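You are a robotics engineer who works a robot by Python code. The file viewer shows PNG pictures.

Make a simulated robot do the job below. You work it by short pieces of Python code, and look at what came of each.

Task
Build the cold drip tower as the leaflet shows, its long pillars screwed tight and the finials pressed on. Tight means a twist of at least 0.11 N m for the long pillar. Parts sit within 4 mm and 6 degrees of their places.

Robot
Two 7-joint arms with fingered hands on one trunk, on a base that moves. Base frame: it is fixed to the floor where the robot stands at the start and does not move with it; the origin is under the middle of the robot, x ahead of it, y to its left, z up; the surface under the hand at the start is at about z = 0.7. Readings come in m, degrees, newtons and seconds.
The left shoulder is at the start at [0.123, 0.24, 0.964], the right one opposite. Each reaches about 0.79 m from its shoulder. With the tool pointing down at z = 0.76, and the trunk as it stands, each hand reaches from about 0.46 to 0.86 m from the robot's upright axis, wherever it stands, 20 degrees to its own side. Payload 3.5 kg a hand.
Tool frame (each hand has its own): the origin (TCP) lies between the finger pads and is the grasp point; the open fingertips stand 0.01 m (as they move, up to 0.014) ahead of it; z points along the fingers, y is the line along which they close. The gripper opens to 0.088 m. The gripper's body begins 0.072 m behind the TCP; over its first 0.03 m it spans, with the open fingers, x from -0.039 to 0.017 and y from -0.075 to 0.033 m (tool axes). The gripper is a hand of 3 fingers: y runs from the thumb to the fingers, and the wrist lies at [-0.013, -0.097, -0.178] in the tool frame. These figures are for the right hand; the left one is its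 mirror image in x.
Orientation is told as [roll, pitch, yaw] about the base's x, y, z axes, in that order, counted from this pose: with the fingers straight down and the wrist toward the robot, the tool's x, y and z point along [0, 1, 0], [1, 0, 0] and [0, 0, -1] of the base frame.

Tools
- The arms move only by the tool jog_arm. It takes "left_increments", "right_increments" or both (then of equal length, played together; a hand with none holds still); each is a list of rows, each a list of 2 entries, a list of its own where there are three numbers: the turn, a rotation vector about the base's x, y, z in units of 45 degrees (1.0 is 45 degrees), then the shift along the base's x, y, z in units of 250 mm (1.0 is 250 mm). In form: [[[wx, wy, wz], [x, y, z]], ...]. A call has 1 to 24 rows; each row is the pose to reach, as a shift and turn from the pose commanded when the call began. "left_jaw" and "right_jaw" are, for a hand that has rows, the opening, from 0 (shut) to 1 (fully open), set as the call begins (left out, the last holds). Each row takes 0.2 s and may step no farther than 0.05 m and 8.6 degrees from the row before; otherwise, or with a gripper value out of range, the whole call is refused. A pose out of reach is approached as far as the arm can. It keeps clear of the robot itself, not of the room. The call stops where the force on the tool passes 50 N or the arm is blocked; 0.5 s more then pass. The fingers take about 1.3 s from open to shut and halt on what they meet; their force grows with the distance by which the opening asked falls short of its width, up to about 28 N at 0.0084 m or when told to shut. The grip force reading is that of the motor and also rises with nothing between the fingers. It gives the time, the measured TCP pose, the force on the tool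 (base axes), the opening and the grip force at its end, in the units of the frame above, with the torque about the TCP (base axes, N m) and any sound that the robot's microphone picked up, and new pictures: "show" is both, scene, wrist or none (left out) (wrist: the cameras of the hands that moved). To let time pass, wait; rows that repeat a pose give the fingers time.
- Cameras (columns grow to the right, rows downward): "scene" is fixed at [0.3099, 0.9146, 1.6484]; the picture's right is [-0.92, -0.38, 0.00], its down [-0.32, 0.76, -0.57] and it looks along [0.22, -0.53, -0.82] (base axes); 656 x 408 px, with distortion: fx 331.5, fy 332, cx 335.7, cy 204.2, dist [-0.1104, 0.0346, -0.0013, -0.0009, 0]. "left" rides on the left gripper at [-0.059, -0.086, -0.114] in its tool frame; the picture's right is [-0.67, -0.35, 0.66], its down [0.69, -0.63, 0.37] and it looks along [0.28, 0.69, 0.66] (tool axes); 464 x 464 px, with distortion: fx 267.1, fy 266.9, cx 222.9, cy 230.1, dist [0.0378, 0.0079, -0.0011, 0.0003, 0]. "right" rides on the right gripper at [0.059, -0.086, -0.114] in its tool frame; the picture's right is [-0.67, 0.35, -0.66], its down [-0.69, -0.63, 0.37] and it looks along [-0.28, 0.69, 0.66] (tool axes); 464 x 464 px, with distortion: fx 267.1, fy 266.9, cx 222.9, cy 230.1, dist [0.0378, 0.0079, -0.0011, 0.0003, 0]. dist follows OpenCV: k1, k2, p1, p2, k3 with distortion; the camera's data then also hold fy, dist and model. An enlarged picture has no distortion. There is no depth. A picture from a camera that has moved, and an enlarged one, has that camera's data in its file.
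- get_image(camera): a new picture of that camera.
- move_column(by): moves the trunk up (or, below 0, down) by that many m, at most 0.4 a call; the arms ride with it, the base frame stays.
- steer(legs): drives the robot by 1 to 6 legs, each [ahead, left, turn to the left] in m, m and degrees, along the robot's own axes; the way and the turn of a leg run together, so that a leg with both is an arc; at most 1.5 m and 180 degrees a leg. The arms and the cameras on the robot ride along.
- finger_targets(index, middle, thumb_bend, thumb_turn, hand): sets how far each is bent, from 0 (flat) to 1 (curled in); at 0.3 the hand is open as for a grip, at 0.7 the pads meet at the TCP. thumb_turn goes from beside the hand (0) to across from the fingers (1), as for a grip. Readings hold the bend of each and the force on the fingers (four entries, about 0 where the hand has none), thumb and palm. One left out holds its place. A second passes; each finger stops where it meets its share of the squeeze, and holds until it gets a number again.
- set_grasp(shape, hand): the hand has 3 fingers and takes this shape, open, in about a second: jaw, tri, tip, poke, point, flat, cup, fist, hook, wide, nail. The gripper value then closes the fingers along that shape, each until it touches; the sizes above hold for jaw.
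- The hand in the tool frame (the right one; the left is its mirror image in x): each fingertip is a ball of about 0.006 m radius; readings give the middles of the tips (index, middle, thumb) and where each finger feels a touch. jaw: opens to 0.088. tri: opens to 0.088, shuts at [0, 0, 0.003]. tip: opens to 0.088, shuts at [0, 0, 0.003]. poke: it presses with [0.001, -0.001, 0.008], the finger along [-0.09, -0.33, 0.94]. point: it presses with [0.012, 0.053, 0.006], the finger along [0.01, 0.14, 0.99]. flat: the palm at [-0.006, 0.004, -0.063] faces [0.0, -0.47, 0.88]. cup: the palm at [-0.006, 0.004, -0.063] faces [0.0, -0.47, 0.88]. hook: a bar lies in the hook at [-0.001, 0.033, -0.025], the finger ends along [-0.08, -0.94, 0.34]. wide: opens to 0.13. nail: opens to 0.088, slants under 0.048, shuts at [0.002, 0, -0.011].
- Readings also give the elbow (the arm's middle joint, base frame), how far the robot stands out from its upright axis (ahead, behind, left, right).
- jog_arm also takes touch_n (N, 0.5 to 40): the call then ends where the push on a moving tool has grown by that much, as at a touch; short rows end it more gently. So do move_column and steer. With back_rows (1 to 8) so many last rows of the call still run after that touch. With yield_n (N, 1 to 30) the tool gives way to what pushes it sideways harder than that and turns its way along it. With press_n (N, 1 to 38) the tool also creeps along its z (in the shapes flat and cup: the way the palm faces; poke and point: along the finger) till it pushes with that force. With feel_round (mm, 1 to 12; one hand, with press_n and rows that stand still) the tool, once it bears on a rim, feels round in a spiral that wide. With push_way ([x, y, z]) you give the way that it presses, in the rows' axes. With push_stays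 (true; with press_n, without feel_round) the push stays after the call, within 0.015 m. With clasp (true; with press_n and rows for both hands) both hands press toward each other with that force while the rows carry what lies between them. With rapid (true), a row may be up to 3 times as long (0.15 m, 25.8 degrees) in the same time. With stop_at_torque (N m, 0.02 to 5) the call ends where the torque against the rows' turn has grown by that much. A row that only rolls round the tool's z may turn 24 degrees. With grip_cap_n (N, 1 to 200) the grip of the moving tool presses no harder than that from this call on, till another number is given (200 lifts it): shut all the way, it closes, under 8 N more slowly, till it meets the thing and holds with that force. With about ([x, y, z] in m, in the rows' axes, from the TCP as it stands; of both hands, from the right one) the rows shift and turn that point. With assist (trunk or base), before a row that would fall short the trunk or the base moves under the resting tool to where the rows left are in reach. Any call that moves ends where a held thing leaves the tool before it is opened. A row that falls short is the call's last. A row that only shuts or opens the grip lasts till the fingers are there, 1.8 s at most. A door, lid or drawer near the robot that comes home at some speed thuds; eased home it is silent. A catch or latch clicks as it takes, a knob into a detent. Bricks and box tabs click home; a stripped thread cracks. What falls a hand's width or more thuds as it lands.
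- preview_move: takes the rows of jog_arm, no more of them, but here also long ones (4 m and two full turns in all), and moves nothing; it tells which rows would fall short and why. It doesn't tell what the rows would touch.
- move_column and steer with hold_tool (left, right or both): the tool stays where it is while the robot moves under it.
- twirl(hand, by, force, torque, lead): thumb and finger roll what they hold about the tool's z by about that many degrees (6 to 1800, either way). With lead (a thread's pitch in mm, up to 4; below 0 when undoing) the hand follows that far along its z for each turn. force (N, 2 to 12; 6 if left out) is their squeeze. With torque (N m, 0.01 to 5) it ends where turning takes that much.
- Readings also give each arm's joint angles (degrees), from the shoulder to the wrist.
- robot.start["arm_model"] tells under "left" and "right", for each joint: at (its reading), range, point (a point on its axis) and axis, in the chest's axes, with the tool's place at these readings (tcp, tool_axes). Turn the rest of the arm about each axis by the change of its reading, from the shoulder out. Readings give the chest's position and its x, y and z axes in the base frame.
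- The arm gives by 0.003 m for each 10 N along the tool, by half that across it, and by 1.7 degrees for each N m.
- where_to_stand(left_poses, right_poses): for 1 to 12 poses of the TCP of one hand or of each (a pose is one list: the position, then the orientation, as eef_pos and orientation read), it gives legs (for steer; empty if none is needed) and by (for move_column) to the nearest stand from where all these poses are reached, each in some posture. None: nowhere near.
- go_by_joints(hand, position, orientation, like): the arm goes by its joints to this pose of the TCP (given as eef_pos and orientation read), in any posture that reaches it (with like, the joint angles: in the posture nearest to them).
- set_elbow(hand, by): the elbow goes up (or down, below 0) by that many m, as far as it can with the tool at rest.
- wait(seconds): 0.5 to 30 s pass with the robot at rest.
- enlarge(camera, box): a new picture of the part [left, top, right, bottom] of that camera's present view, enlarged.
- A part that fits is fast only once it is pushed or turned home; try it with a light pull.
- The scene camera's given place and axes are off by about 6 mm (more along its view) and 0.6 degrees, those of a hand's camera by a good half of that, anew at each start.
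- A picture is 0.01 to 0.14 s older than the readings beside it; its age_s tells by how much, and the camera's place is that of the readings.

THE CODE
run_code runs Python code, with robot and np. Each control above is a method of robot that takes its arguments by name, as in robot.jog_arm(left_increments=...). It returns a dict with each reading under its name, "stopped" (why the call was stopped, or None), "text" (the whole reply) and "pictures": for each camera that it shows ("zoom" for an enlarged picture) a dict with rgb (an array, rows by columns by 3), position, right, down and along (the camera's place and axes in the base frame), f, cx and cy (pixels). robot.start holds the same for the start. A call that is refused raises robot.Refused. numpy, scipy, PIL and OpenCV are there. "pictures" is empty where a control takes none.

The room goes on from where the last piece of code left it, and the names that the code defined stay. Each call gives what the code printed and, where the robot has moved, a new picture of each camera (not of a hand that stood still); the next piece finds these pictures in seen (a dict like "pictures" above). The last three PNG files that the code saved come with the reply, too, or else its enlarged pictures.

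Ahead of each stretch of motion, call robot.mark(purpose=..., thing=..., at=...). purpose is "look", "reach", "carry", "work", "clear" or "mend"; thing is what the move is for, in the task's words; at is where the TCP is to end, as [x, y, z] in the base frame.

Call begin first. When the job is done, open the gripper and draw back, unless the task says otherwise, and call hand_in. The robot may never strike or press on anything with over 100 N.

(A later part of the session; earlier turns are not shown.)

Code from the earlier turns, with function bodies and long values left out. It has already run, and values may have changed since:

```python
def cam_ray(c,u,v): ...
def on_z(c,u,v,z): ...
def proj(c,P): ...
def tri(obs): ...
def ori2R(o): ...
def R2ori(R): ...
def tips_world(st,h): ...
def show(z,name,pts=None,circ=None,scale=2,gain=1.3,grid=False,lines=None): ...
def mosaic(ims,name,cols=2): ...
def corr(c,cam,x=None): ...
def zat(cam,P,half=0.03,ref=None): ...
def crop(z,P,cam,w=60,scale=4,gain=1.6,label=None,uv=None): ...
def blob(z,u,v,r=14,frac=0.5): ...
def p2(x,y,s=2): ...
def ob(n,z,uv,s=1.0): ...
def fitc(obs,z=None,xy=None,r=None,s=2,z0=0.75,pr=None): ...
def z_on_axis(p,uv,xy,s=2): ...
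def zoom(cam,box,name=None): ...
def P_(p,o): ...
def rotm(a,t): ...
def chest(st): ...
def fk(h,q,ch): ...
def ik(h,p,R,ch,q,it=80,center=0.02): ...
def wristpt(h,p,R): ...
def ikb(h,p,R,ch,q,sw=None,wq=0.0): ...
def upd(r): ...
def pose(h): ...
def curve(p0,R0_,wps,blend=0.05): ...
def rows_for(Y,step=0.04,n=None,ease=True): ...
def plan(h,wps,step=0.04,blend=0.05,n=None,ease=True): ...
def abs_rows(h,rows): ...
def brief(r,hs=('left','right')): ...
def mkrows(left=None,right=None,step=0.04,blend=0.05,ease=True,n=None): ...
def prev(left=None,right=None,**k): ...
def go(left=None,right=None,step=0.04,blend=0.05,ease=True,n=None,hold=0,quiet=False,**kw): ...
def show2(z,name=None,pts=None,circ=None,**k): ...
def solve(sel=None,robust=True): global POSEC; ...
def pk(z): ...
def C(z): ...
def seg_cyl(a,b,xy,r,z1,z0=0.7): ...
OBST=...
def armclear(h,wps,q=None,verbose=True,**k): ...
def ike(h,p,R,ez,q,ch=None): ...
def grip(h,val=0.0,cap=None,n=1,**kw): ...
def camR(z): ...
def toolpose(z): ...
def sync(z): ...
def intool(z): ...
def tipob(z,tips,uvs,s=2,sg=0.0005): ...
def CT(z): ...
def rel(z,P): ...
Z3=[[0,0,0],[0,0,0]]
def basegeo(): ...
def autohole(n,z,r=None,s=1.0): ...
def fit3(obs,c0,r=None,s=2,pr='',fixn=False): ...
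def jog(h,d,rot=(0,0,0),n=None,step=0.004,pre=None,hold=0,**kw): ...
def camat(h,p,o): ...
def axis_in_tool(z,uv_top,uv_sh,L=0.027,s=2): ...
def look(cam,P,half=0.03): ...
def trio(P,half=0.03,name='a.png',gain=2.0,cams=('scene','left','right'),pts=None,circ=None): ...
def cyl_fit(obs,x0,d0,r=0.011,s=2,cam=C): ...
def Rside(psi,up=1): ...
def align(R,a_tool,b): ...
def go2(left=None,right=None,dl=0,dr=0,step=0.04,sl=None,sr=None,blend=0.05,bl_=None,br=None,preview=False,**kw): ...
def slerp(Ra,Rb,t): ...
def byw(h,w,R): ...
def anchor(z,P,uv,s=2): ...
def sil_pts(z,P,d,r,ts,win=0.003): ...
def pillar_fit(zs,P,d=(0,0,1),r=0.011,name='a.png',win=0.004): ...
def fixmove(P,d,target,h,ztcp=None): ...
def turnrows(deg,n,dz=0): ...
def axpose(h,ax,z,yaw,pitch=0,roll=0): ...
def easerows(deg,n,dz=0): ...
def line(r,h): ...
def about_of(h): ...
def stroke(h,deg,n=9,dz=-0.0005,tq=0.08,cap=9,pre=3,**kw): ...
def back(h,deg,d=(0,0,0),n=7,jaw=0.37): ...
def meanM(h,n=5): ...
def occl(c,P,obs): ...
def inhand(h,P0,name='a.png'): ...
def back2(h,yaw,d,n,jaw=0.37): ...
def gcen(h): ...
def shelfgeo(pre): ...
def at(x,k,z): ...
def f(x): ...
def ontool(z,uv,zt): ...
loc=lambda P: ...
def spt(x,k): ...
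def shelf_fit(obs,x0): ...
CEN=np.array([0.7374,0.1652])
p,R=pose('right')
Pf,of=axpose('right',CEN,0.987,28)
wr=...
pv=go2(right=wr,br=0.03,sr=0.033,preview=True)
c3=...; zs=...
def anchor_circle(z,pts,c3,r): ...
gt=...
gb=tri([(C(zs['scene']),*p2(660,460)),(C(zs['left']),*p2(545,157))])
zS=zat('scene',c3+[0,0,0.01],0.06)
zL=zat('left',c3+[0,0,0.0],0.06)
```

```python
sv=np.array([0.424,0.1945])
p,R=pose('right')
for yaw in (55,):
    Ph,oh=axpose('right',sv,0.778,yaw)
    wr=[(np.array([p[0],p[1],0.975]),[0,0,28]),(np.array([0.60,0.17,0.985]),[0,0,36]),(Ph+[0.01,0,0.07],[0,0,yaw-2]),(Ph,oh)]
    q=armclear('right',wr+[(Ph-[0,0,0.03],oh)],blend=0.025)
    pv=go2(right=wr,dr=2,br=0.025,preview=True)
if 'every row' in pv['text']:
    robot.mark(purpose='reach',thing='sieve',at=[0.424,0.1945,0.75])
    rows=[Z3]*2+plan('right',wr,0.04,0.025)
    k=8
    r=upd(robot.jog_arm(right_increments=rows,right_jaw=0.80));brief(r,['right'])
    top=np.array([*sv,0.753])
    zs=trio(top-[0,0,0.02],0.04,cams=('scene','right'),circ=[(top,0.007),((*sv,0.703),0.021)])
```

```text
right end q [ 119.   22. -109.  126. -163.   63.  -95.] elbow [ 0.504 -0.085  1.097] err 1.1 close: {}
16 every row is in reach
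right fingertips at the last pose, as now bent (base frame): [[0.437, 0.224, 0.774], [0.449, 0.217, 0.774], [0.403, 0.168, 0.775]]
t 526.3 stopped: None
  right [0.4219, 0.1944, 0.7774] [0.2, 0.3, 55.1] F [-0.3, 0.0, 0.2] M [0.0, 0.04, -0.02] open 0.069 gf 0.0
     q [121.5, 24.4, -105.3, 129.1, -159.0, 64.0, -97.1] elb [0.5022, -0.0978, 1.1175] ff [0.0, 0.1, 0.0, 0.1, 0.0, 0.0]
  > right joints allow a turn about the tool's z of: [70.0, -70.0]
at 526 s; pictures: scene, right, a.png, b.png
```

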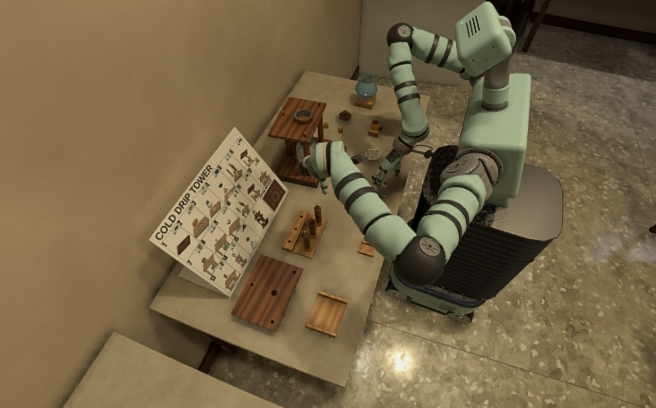

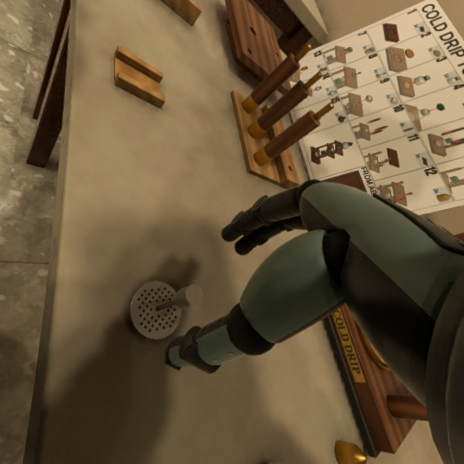

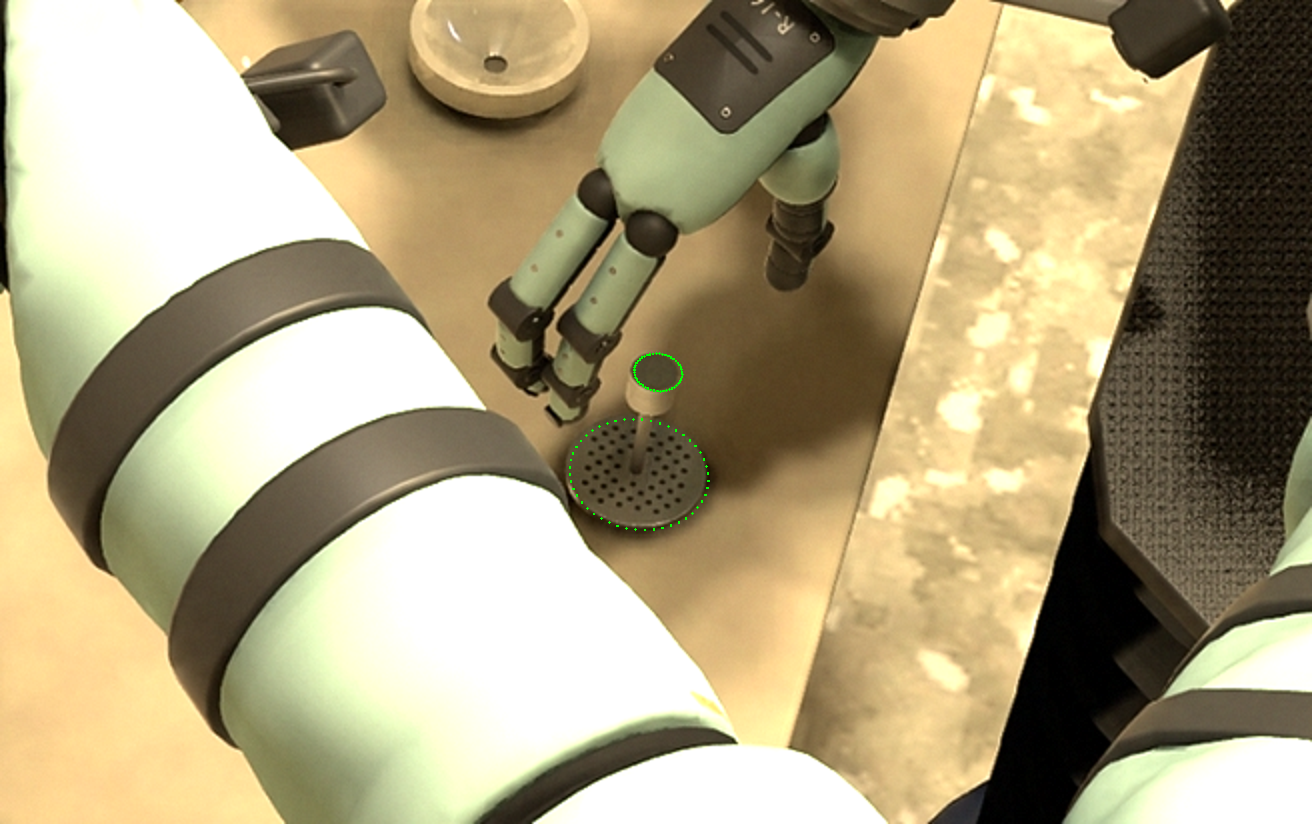

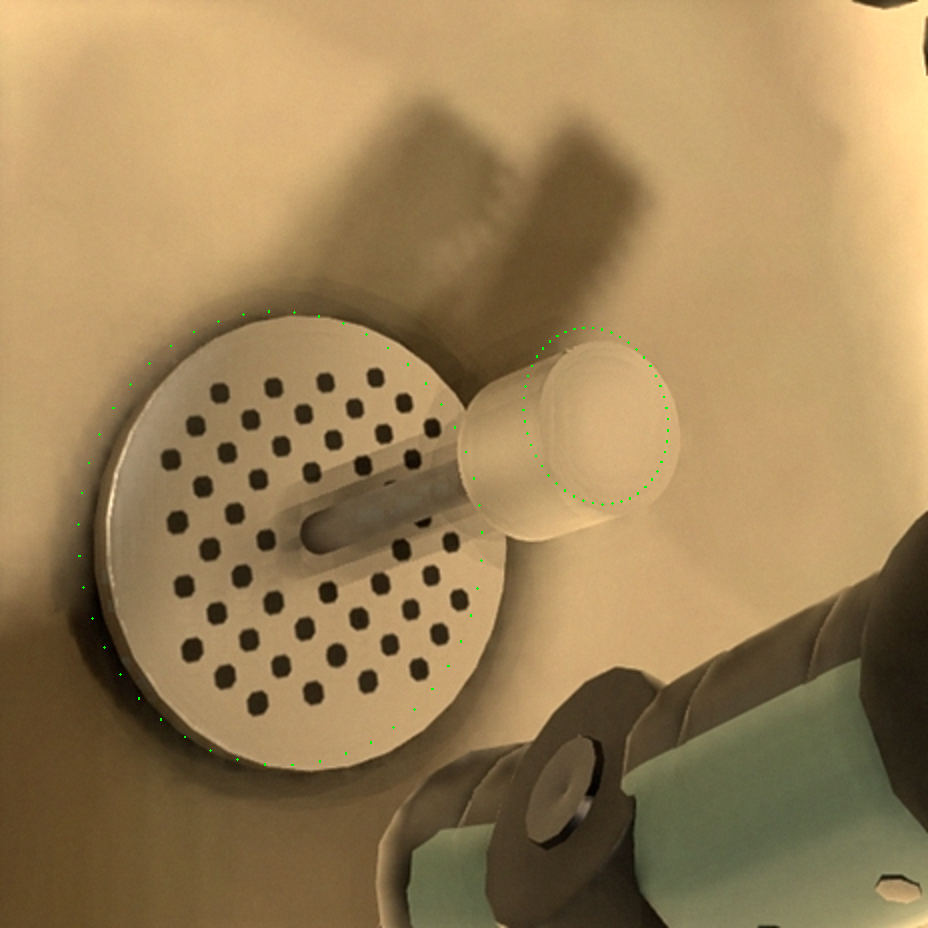

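```python
z=zs['right']
K=tri([(C(z),*p2(611,428)),(C(zs['scene']),*p2(657,372))]);D=tri([(C(z),*p2(320,533)),(C(zs['scene']),*p2(637,468))]);print(K,D)
P=on_z(C(z),*p2(611,428),0.753);t=rel(z,P);print(P,t)
p,R=pose('right');d=R@np.array([t[0]+0.0015,t[1],t[2]+0.0025]);print(d)
r=jog('right',d,n=5,pre=0.5,right_jaw=0.33)
r=grip('right',0.0,8,n=3);print(r['right_touch'],r['right_mean force']);gcen('right')
zR=zat('right',np.array([*sv,0.735]),0.04);show2(zR,'a.png',gain=2)
zS=zat('scene',np.array([*sv,0.745]),0.04);show2(zS,'b.png',gain=2)
```

```text
(array([0.4249, 0.1938, 0.7526]), [0.0005436557068217673, 0.0005436557068217522]) (array([0.4253, 0.1939, 0.7051]), [0.0003271470886636974, 0.00032714708866370227])
[0.4252 0.1935 0.753 ] [-0.0034 -0.0001  0.023 ]
[ 0.0013 -0.0012 -0.0255]
t 527.8 stopped: None
  right [0.4233, 0.1937, 0.7525] [0.2, 0.3, 55.1] F [0.0, 0.9, 0.6] M [-0.04, 0.0, -0.01] open 0.0287 gf 0.0
     q [118.0, 22.7, -107.8, 127.0, -163.6, 64.1, -96.3] elb [0.5028, -0.0922, 1.0964] ff [0.0, 0.0, 0.1, 0.0, 0.0, 0.0]
  > right joints allow a turn about the tool's z of: [80.0, -80.0]
t 529.5 stopped: None
  right [0.4234, 0.1936, 0.7527] [0.3, 0.3, 55.1] F [-0.1, -0.4, 1.2] M [-0.01, 0.02, 0.0] open 0.0059 gf 6.8
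     q [118.0, 22.7, -107.8, 127.0, -163.6, 64.1, -96.3] elb [0.5028, -0.0922, 1.0964] ff [3.8, 1.6, 0.1, 0.0, 5.7, 0.0]
  > right joints allow a turn about the tool's z of: [80.0, -80.0]
   tips [[0.0057, 0.0086, 0.0035], [-0.0094, 0.0088, 0.0036], [-0.0004, -0.0101, 0.0033]]
[[0.0038, 0.0055, 0.0039], [-0.0069, 0.006, 0.0031], [-0.0012, -0.0066, 0.0033]] [-0.09, -0.11, 0.12]
grip centre mm [-2.   0.8] thumb x -0.4 r 11.0
at 530 s; pictures: scene, right, a.png, b.png
```

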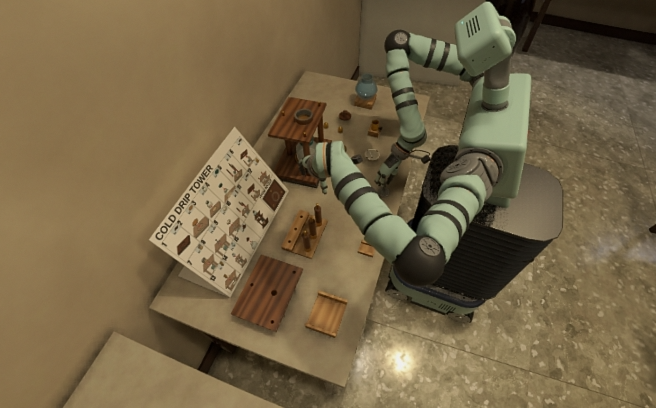

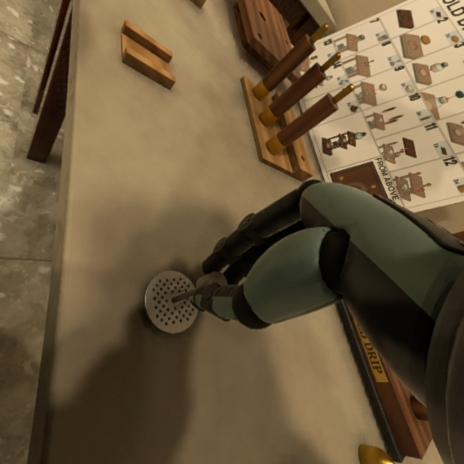

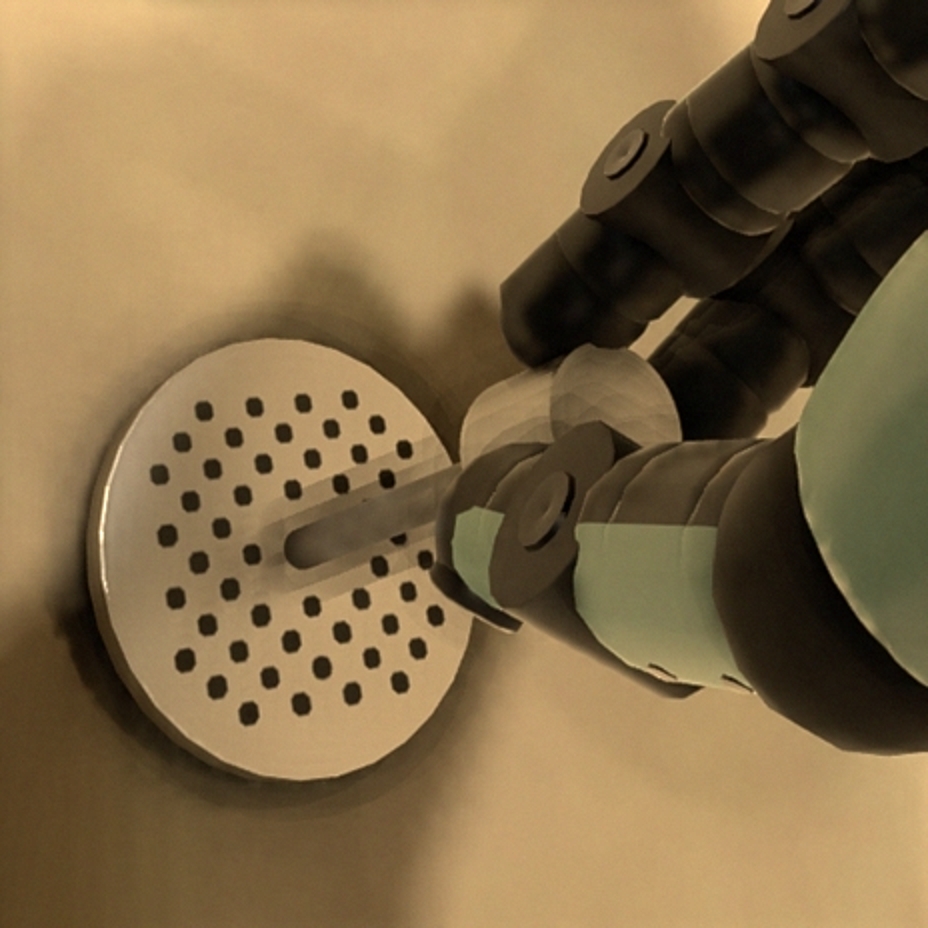

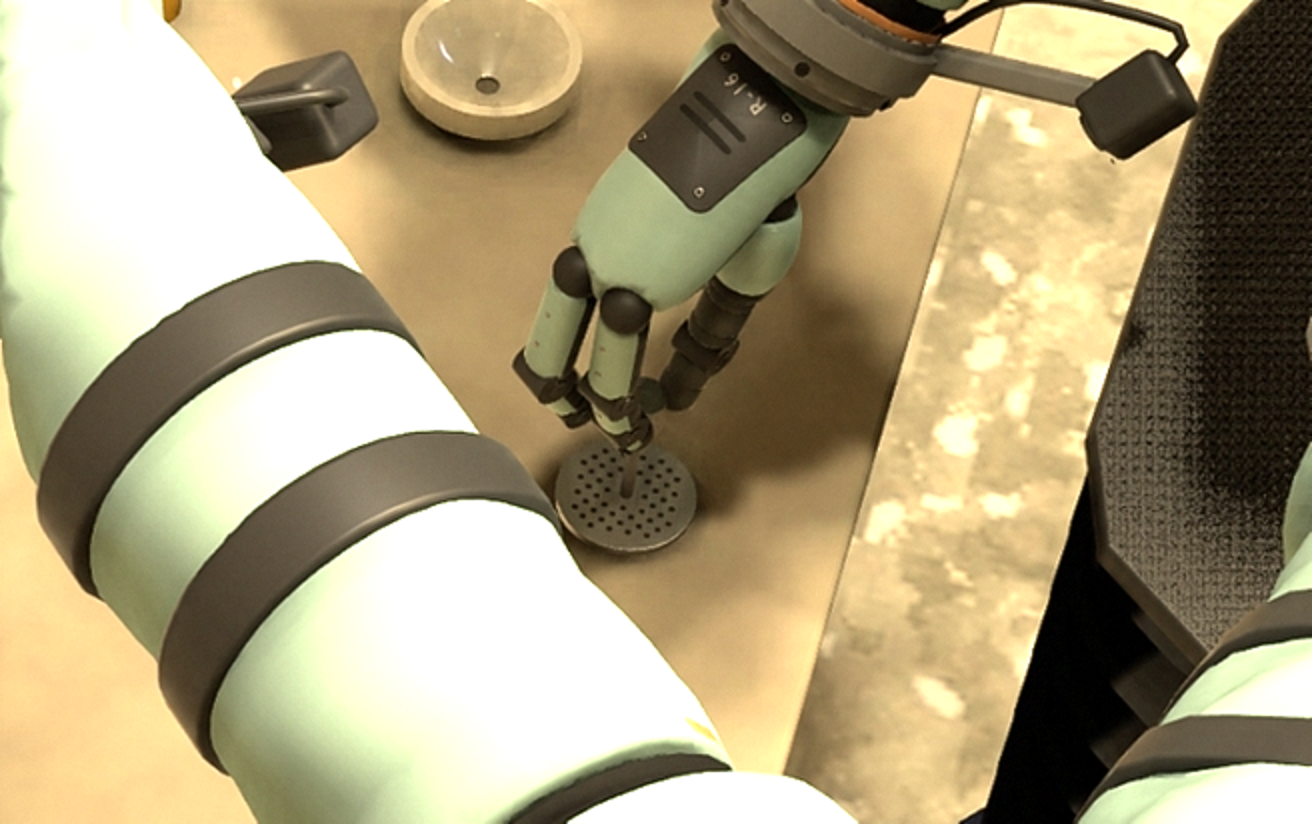

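```python
OBST.pop('sieve',None)
p,R=pose('right')
Pf,of=axpose('right',CEN,0.992,28)
wr=[(p+[0.003,0,0.06],[0,0,54]),(np.array([0.57,0.175,0.99]),[0,0,40]),(Pf+[-0.01,0,0.018],of),(Pf,of)]
armclear('right',wr,blend=0.03)
pv=go2(right=wr,br=0.03,sr=0.035,preview=True)
if 'every row' in pv['text']:
    robot.mark(purpose='carry',thing='sieve',at=[float(Pf[0]),float(Pf[1]),0.925])
    r=go2(right=wr,br=0.03,sr=0.035)
    g3=np.array([*CEN,0.934])
    zs=trio(g3+[0,0,0.02],0.05,circ=[(g3,0.030)])
```

```text
right end q [ 130.   32.  -96.   66.  -98.   64. -160.] elbow [ 0.481 -0.117  1.177] err 0.0 close: {}
16 every row is in reach
right fingertips at the last pose, as now bent (base frame): [[0.742, 0.175, 0.986], [0.749, 0.163, 0.988], [0.728, 0.162, 0.987]]
t 533.9 stopped: None
  right [0.7365, 0.1671, 0.9907] [-0.1, -0.2, 27.9] F [-0.1, 0.3, -0.4] M [0.03, 0.03, 0.0] open 0.0076 gf 7.7
     q [132.1, 32.4, -98.5, 68.1, -96.1, 62.0, -158.5] elb [0.4765, -0.1194, 1.183] ff [4.6, 3.7, 0.0, 0.0, 6.9, 0.1]
  > right joints allow a turn about the tool's z of: [50.0, 0.0]
at 534 s; pictures: scene, right, a.png, b.png, c.png
```

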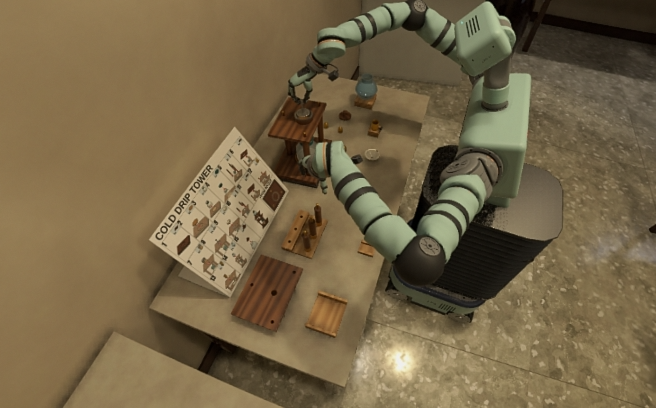

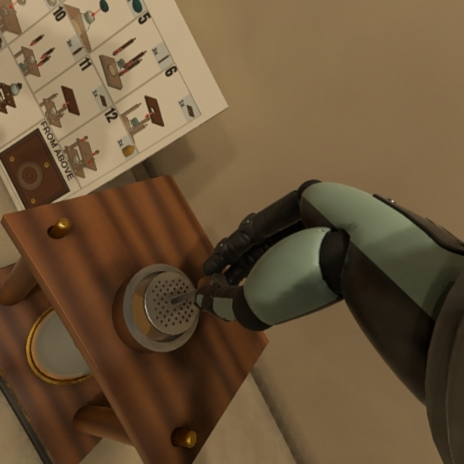

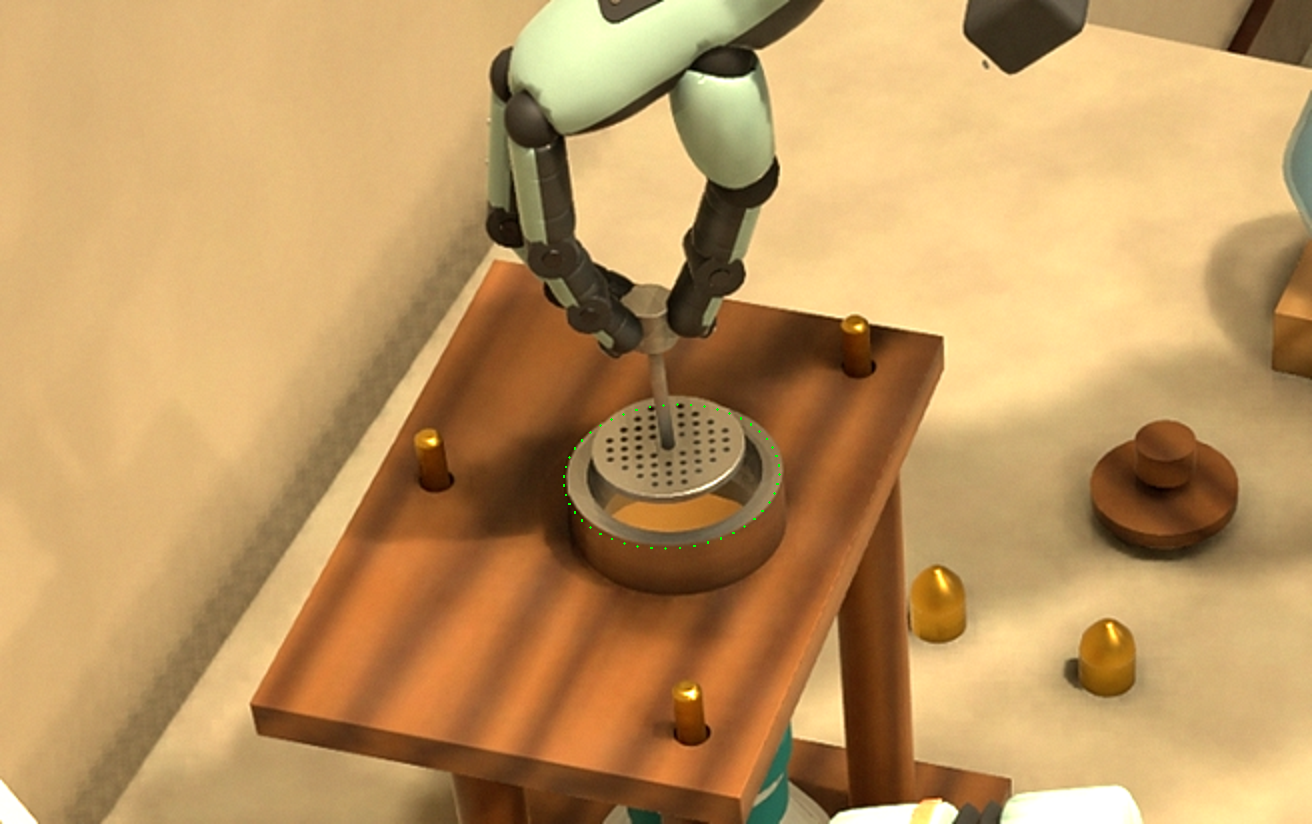

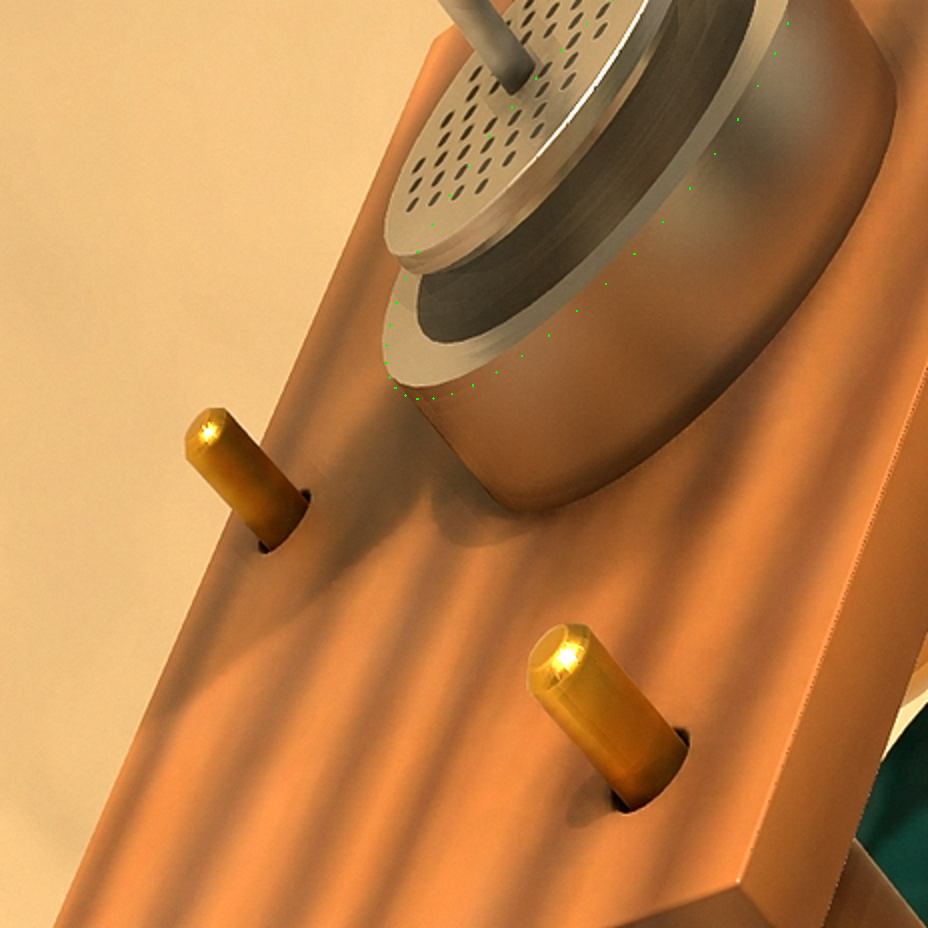

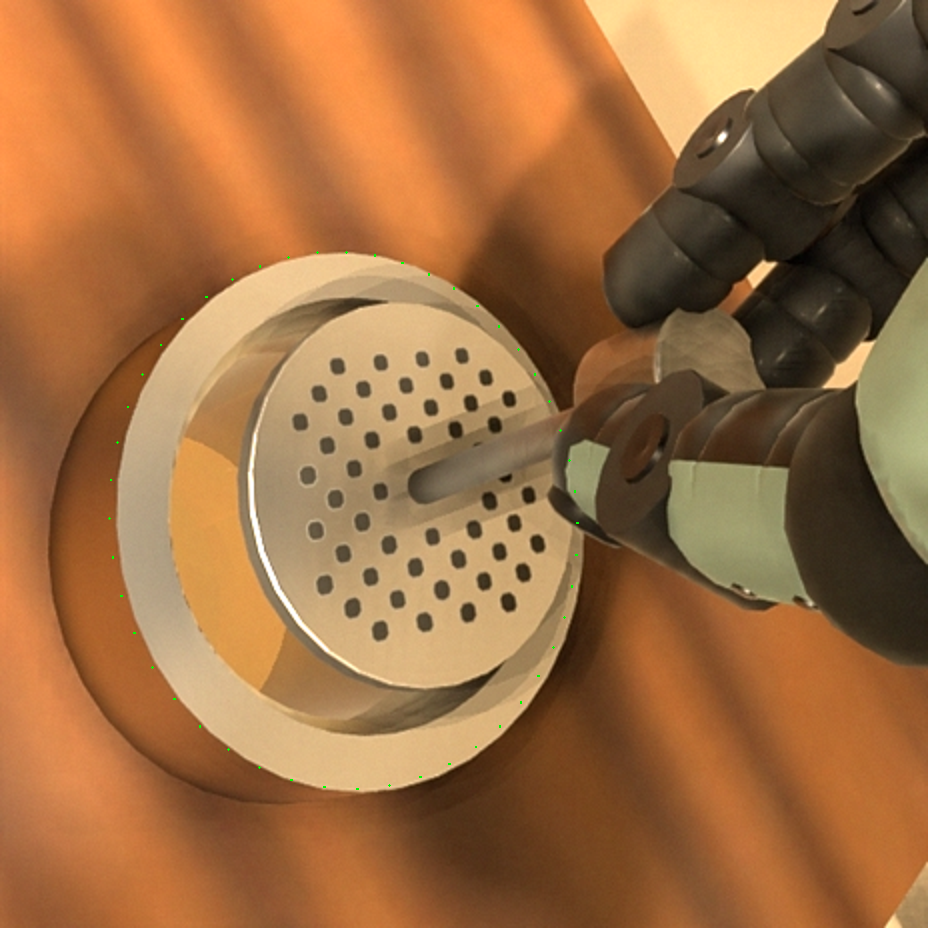

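```python
gS=fitc([(zs['scene'],[(566,482),(580,440),(760,425),(782,465),(772,505),(730,535),(670,545),(610,532),(577,508)])],z=0.934,pr='glass rim scene')
G3=np.array([gS[0],gS[1],0.934])
anchor_circle(zs['right'],[(118,510),(128,420),(170,335),(240,275),(340,252),(420,268),(490,312),(130,600),(175,700),(250,765),(350,792),(440,772),(520,712),(570,620)],G3,0.030)
anchor_circle(zs['left'],[(398,270),(383,340),(392,376),(420,387),(490,362),(570,300),(660,205),(740,90),(788,5)],G3,0.030)
D=tri([(C(zs['scene']),*p2(668,443)),(C(zs['right']),*p2(426,485)),(C(zs['left']),*p2(520,76))]);print(D,(D[0]-G3)*1000)
K=tri([(C(zs['scene']),*p2(646,302)),(C(zs['right']),*p2(710,377))]);print(K,(K[0]-G3)*1000)
```

```text
glass rim scene [0.7371 0.1635 0.934  0.0303] rms mm 0.43
right anchored [-0.6 -1.4 -0.2]
left anchored [-1.1 -0.8 -0.8]
(array([0.7386, 0.1629, 0.9431]), [0.00012321025438425106, 0.0002572572009648657, 0.0003516189408825699]) [ 1.4803 -0.5369  9.1307]
(array([0.7406, 0.1631, 0.9901]), [0.00015277549730168365, 0.00015277549730162546]) [ 3.4873 -0.3694 56.1273]
at 534 s; pictures: none, as the robot has not moved
```

```python
r=jog('right',[-0.0042,0.0,-0.058],[0,-2.2,0],step=0.004,pre=0.12,touch_n=3)
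zs=trio(G3+[0,0,0.0],0.04)
```

```text
t 537.4 stopped: None
  right [0.732, 0.167, 0.9315] [-1.2, -2.1, 28.0] F [-2.0, -0.4, 0.9] M [0.04, -0.05, -0.03] open 0.0048 gf 8.1
     q [128.5, 32.9, -101.7, 75.9, -104.7, 54.0, -145.2] elb [0.4881, -0.1276, 1.1674] ff [4.0, 6.9, 0.0, 0.0, 7.3, 0.0]
  > right joints allow a turn about the tool's z of: [60.0, -10.0]
at 537 s; pictures: scene, right, a.png, b.png, c.png
```

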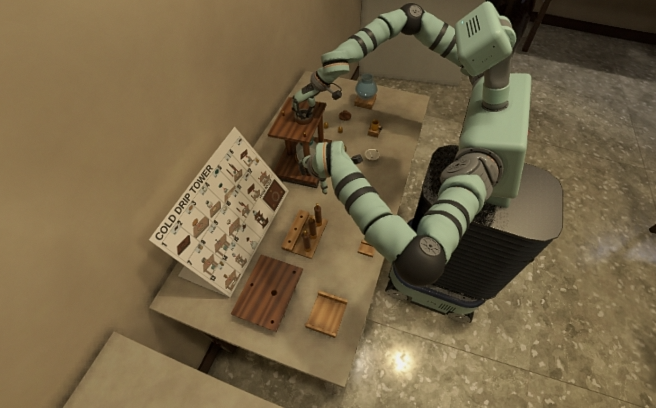

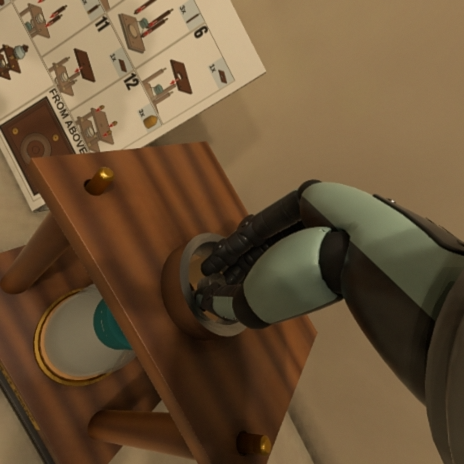

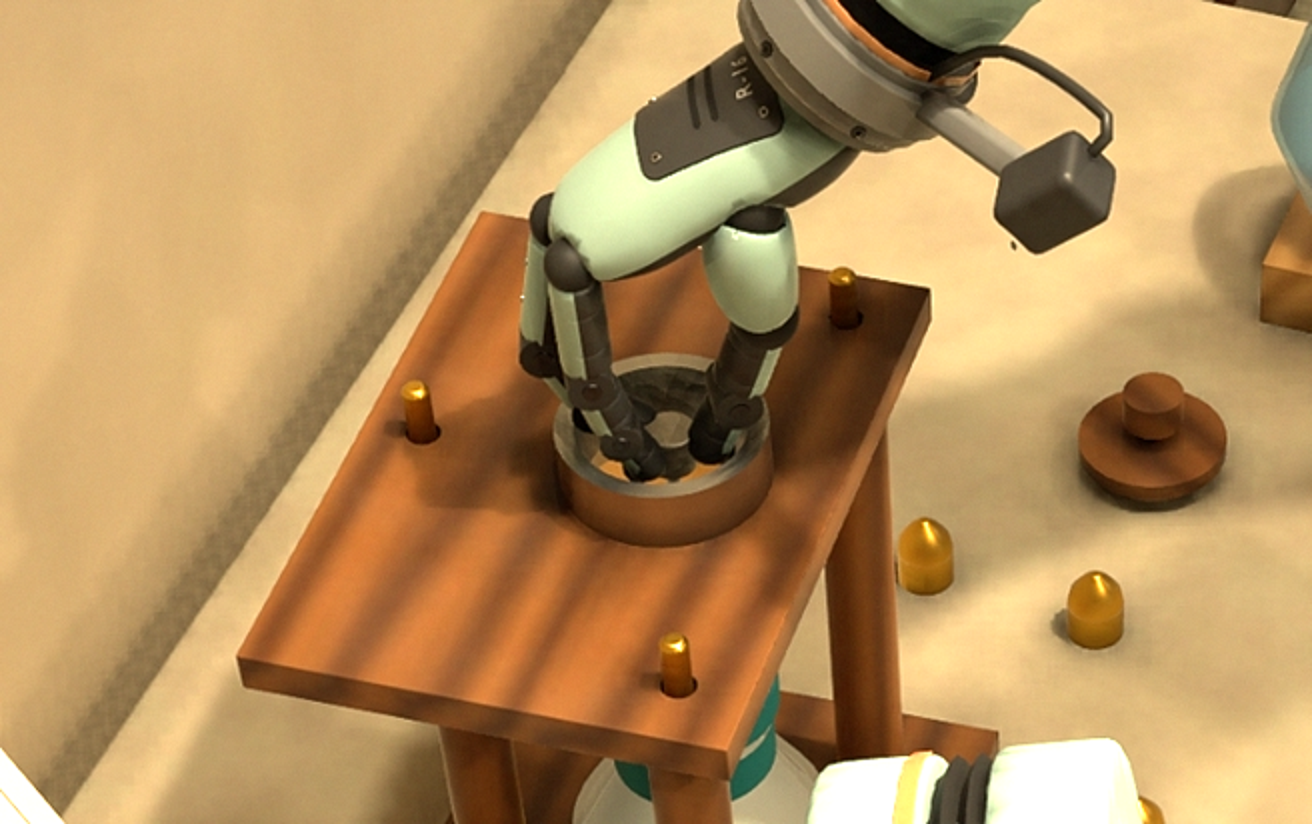

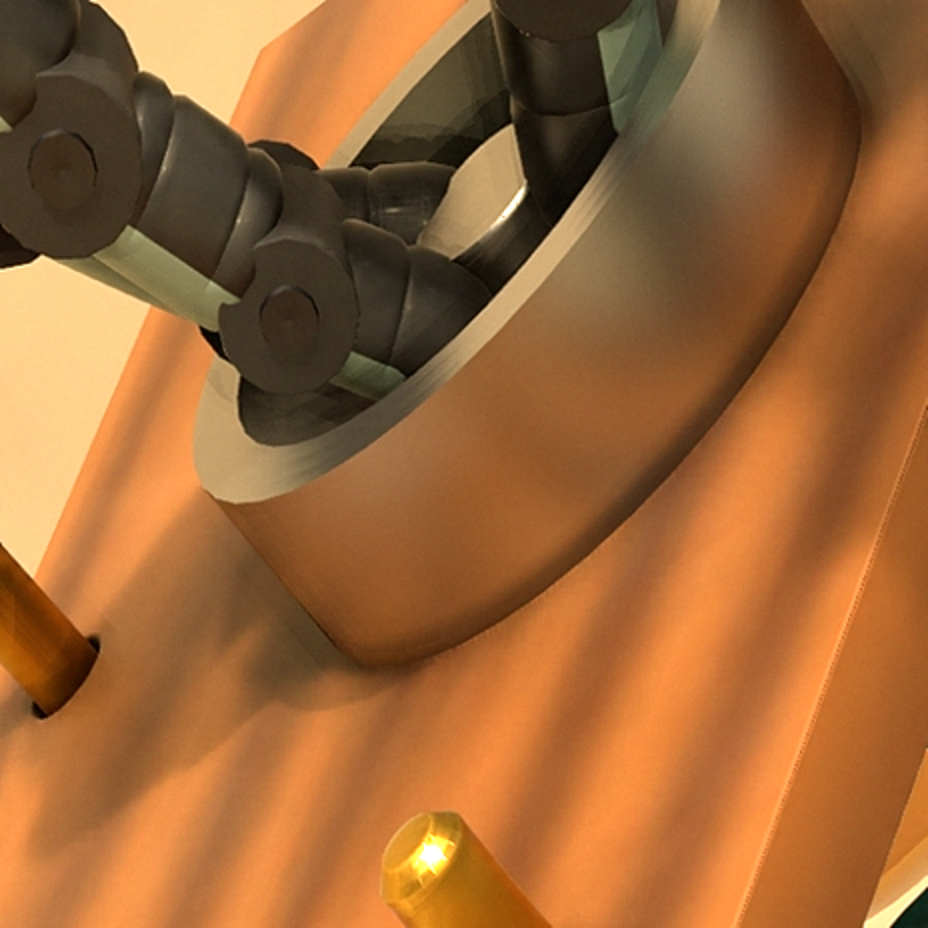

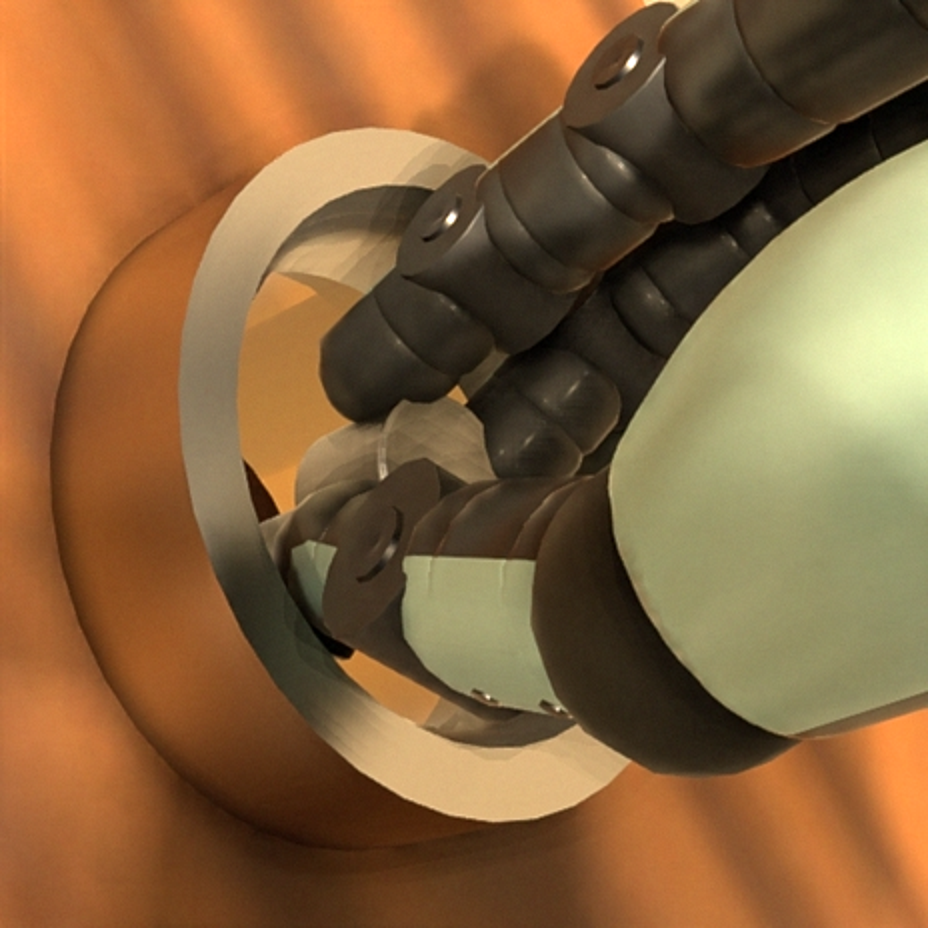

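```python
robot.mark(purpose='clear',thing='sieve',at=[0.73,0.165,0.975])
rows=[[[0,0,0],[0,0,0.0015/.25]],[[0,0,0],[0,0,0.002/.25]],[[0,0,0],[0,0,0.002/.25]],[[0,0,0],[0,0,0.008/.25]],[[0,0,0],[0,0,0.022/.25]],[[0,0,0],[-0.002/.25,0,0.04/.25]]]
r=upd(robot.jog_arm(right_increments=rows,right_jaw=0.18));brief(r,['right'])
zs=trio(G3+[0,0,-0.02],0.05,circ=[(G3,0.030)])
```

```text
t 539.1 stopped: None
  right [0.7304, 0.1666, 0.9716] [-1.1, -2.0, 28.1] F [0.5, 0.8, 0.1] M [0.01, 0.02, 0.02] open 0.0147 gf 0.1
     q [131.6, 33.8, -100.1, 74.4, -101.1, 57.9, -150.3] elb [0.482, -0.1302, 1.1827] ff [0.1, 0.1, 0.1, 0.0, 0.1, 0.0]
  > right joints allow a turn about the tool's z of: [60.0, -10.0]
at 539 s; pictures: scene, right, a.png, b.png, c.png
```

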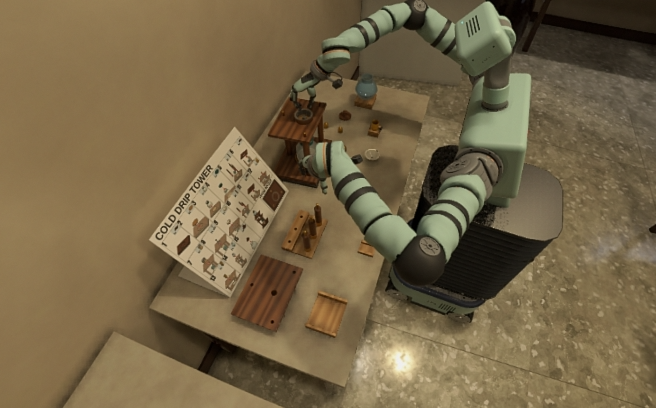

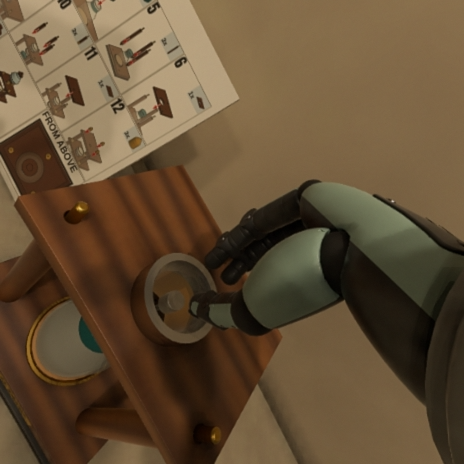

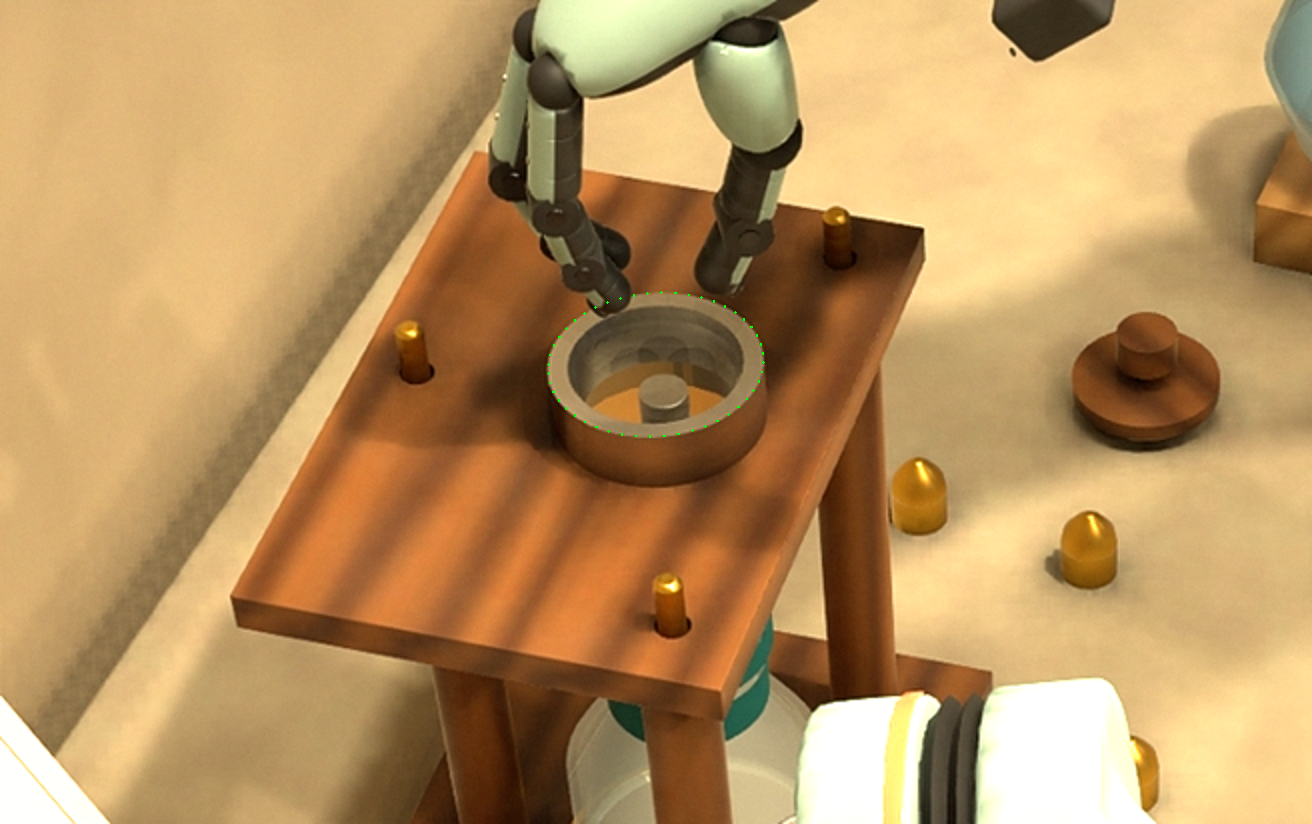

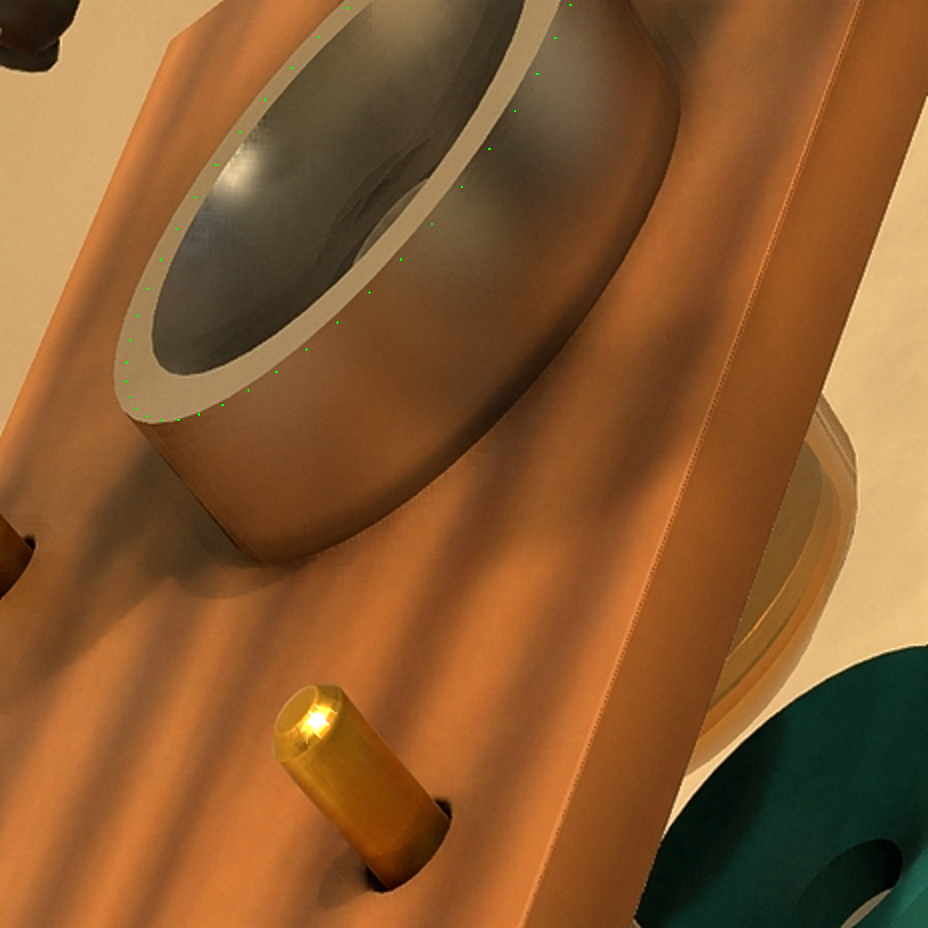

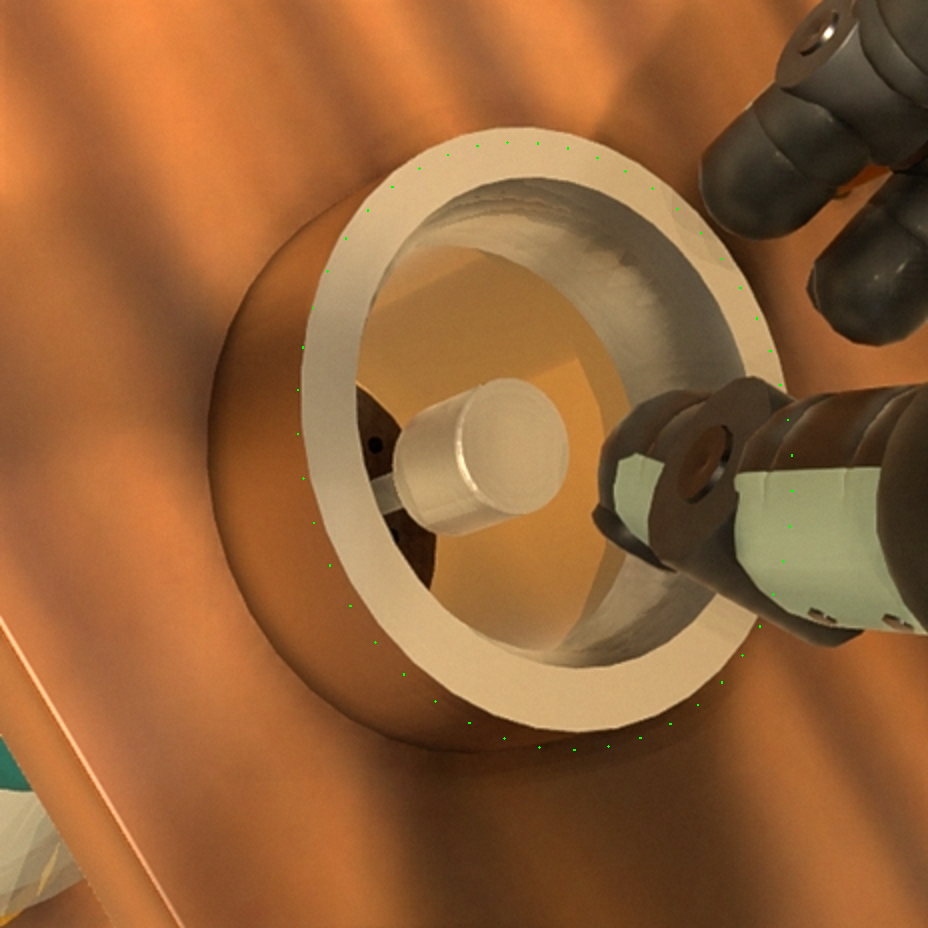

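```python
anchor_circle(zs['right'],[(301,400),(312,300),(360,205),(430,148),(520,127),(610,145),(690,200),(755,290),(315,520),(370,630),(460,705),(570,732),(670,708),(740,645)],G3,0.030)
K=tri([(C(zs['scene']),*p2(663,392)),(C(zs['right']),*p2(514,447))]);print('knob',K,(K[0]-G3)*1000)
ds=np.array([0.5195,0.048])
Ph,oh=axpose('right',ds,0.742,28)
wr=[(np.array([0.62,0.11,0.975]),[0,0,28]),(Ph+[0.006,0.003,0.08],oh),(Ph,oh)]
armclear('right',wr+[(Ph-[0,0,0.029],oh)],blend=0.03)
pv=go2(right=wr,br=0.03,preview=True)
if 'every row' in pv['text']:
    robot.mark(purpose='reach',thing='dish',at=[0.5195,0.048,0.7135])
    r=go2(right=wr,br=0.03,right_jaw=0.88)
    zs=trio(np.array([*ds,0.712]),0.045,cams=('scene','right'),circ=[((*ds,0.716),0.0293)])
```

```text
right anchored [-0.6 -1.4 -0.4]
knob (array([0.7368, 0.1621, 0.9231]), [0.0001696375398651521, 0.00016963753986511294]) [ -0.3761  -1.3376 -10.8758]
right end q [ 108.   46. -114.  126. -163.   63.  -96.] elbow [ 0.493 -0.227  1.076] err 7.3 close: {}
12 right hand would fall short: row 11, 12 (row 11: joint 5 at its end (1 is at the shoulder); short by 0.02 m and 0.0 degrees; another posture of the arm reaches the last pose; with assist the robot looks for a place from which the rows are in reach)
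right fingertips at the last pose, as now bent (base frame): [[0.529, 0.061, 0.739], [0.536, 0.048, 0.74], [0.506, 0.042, 0.74]]
at 539 s; pictures: scene
```

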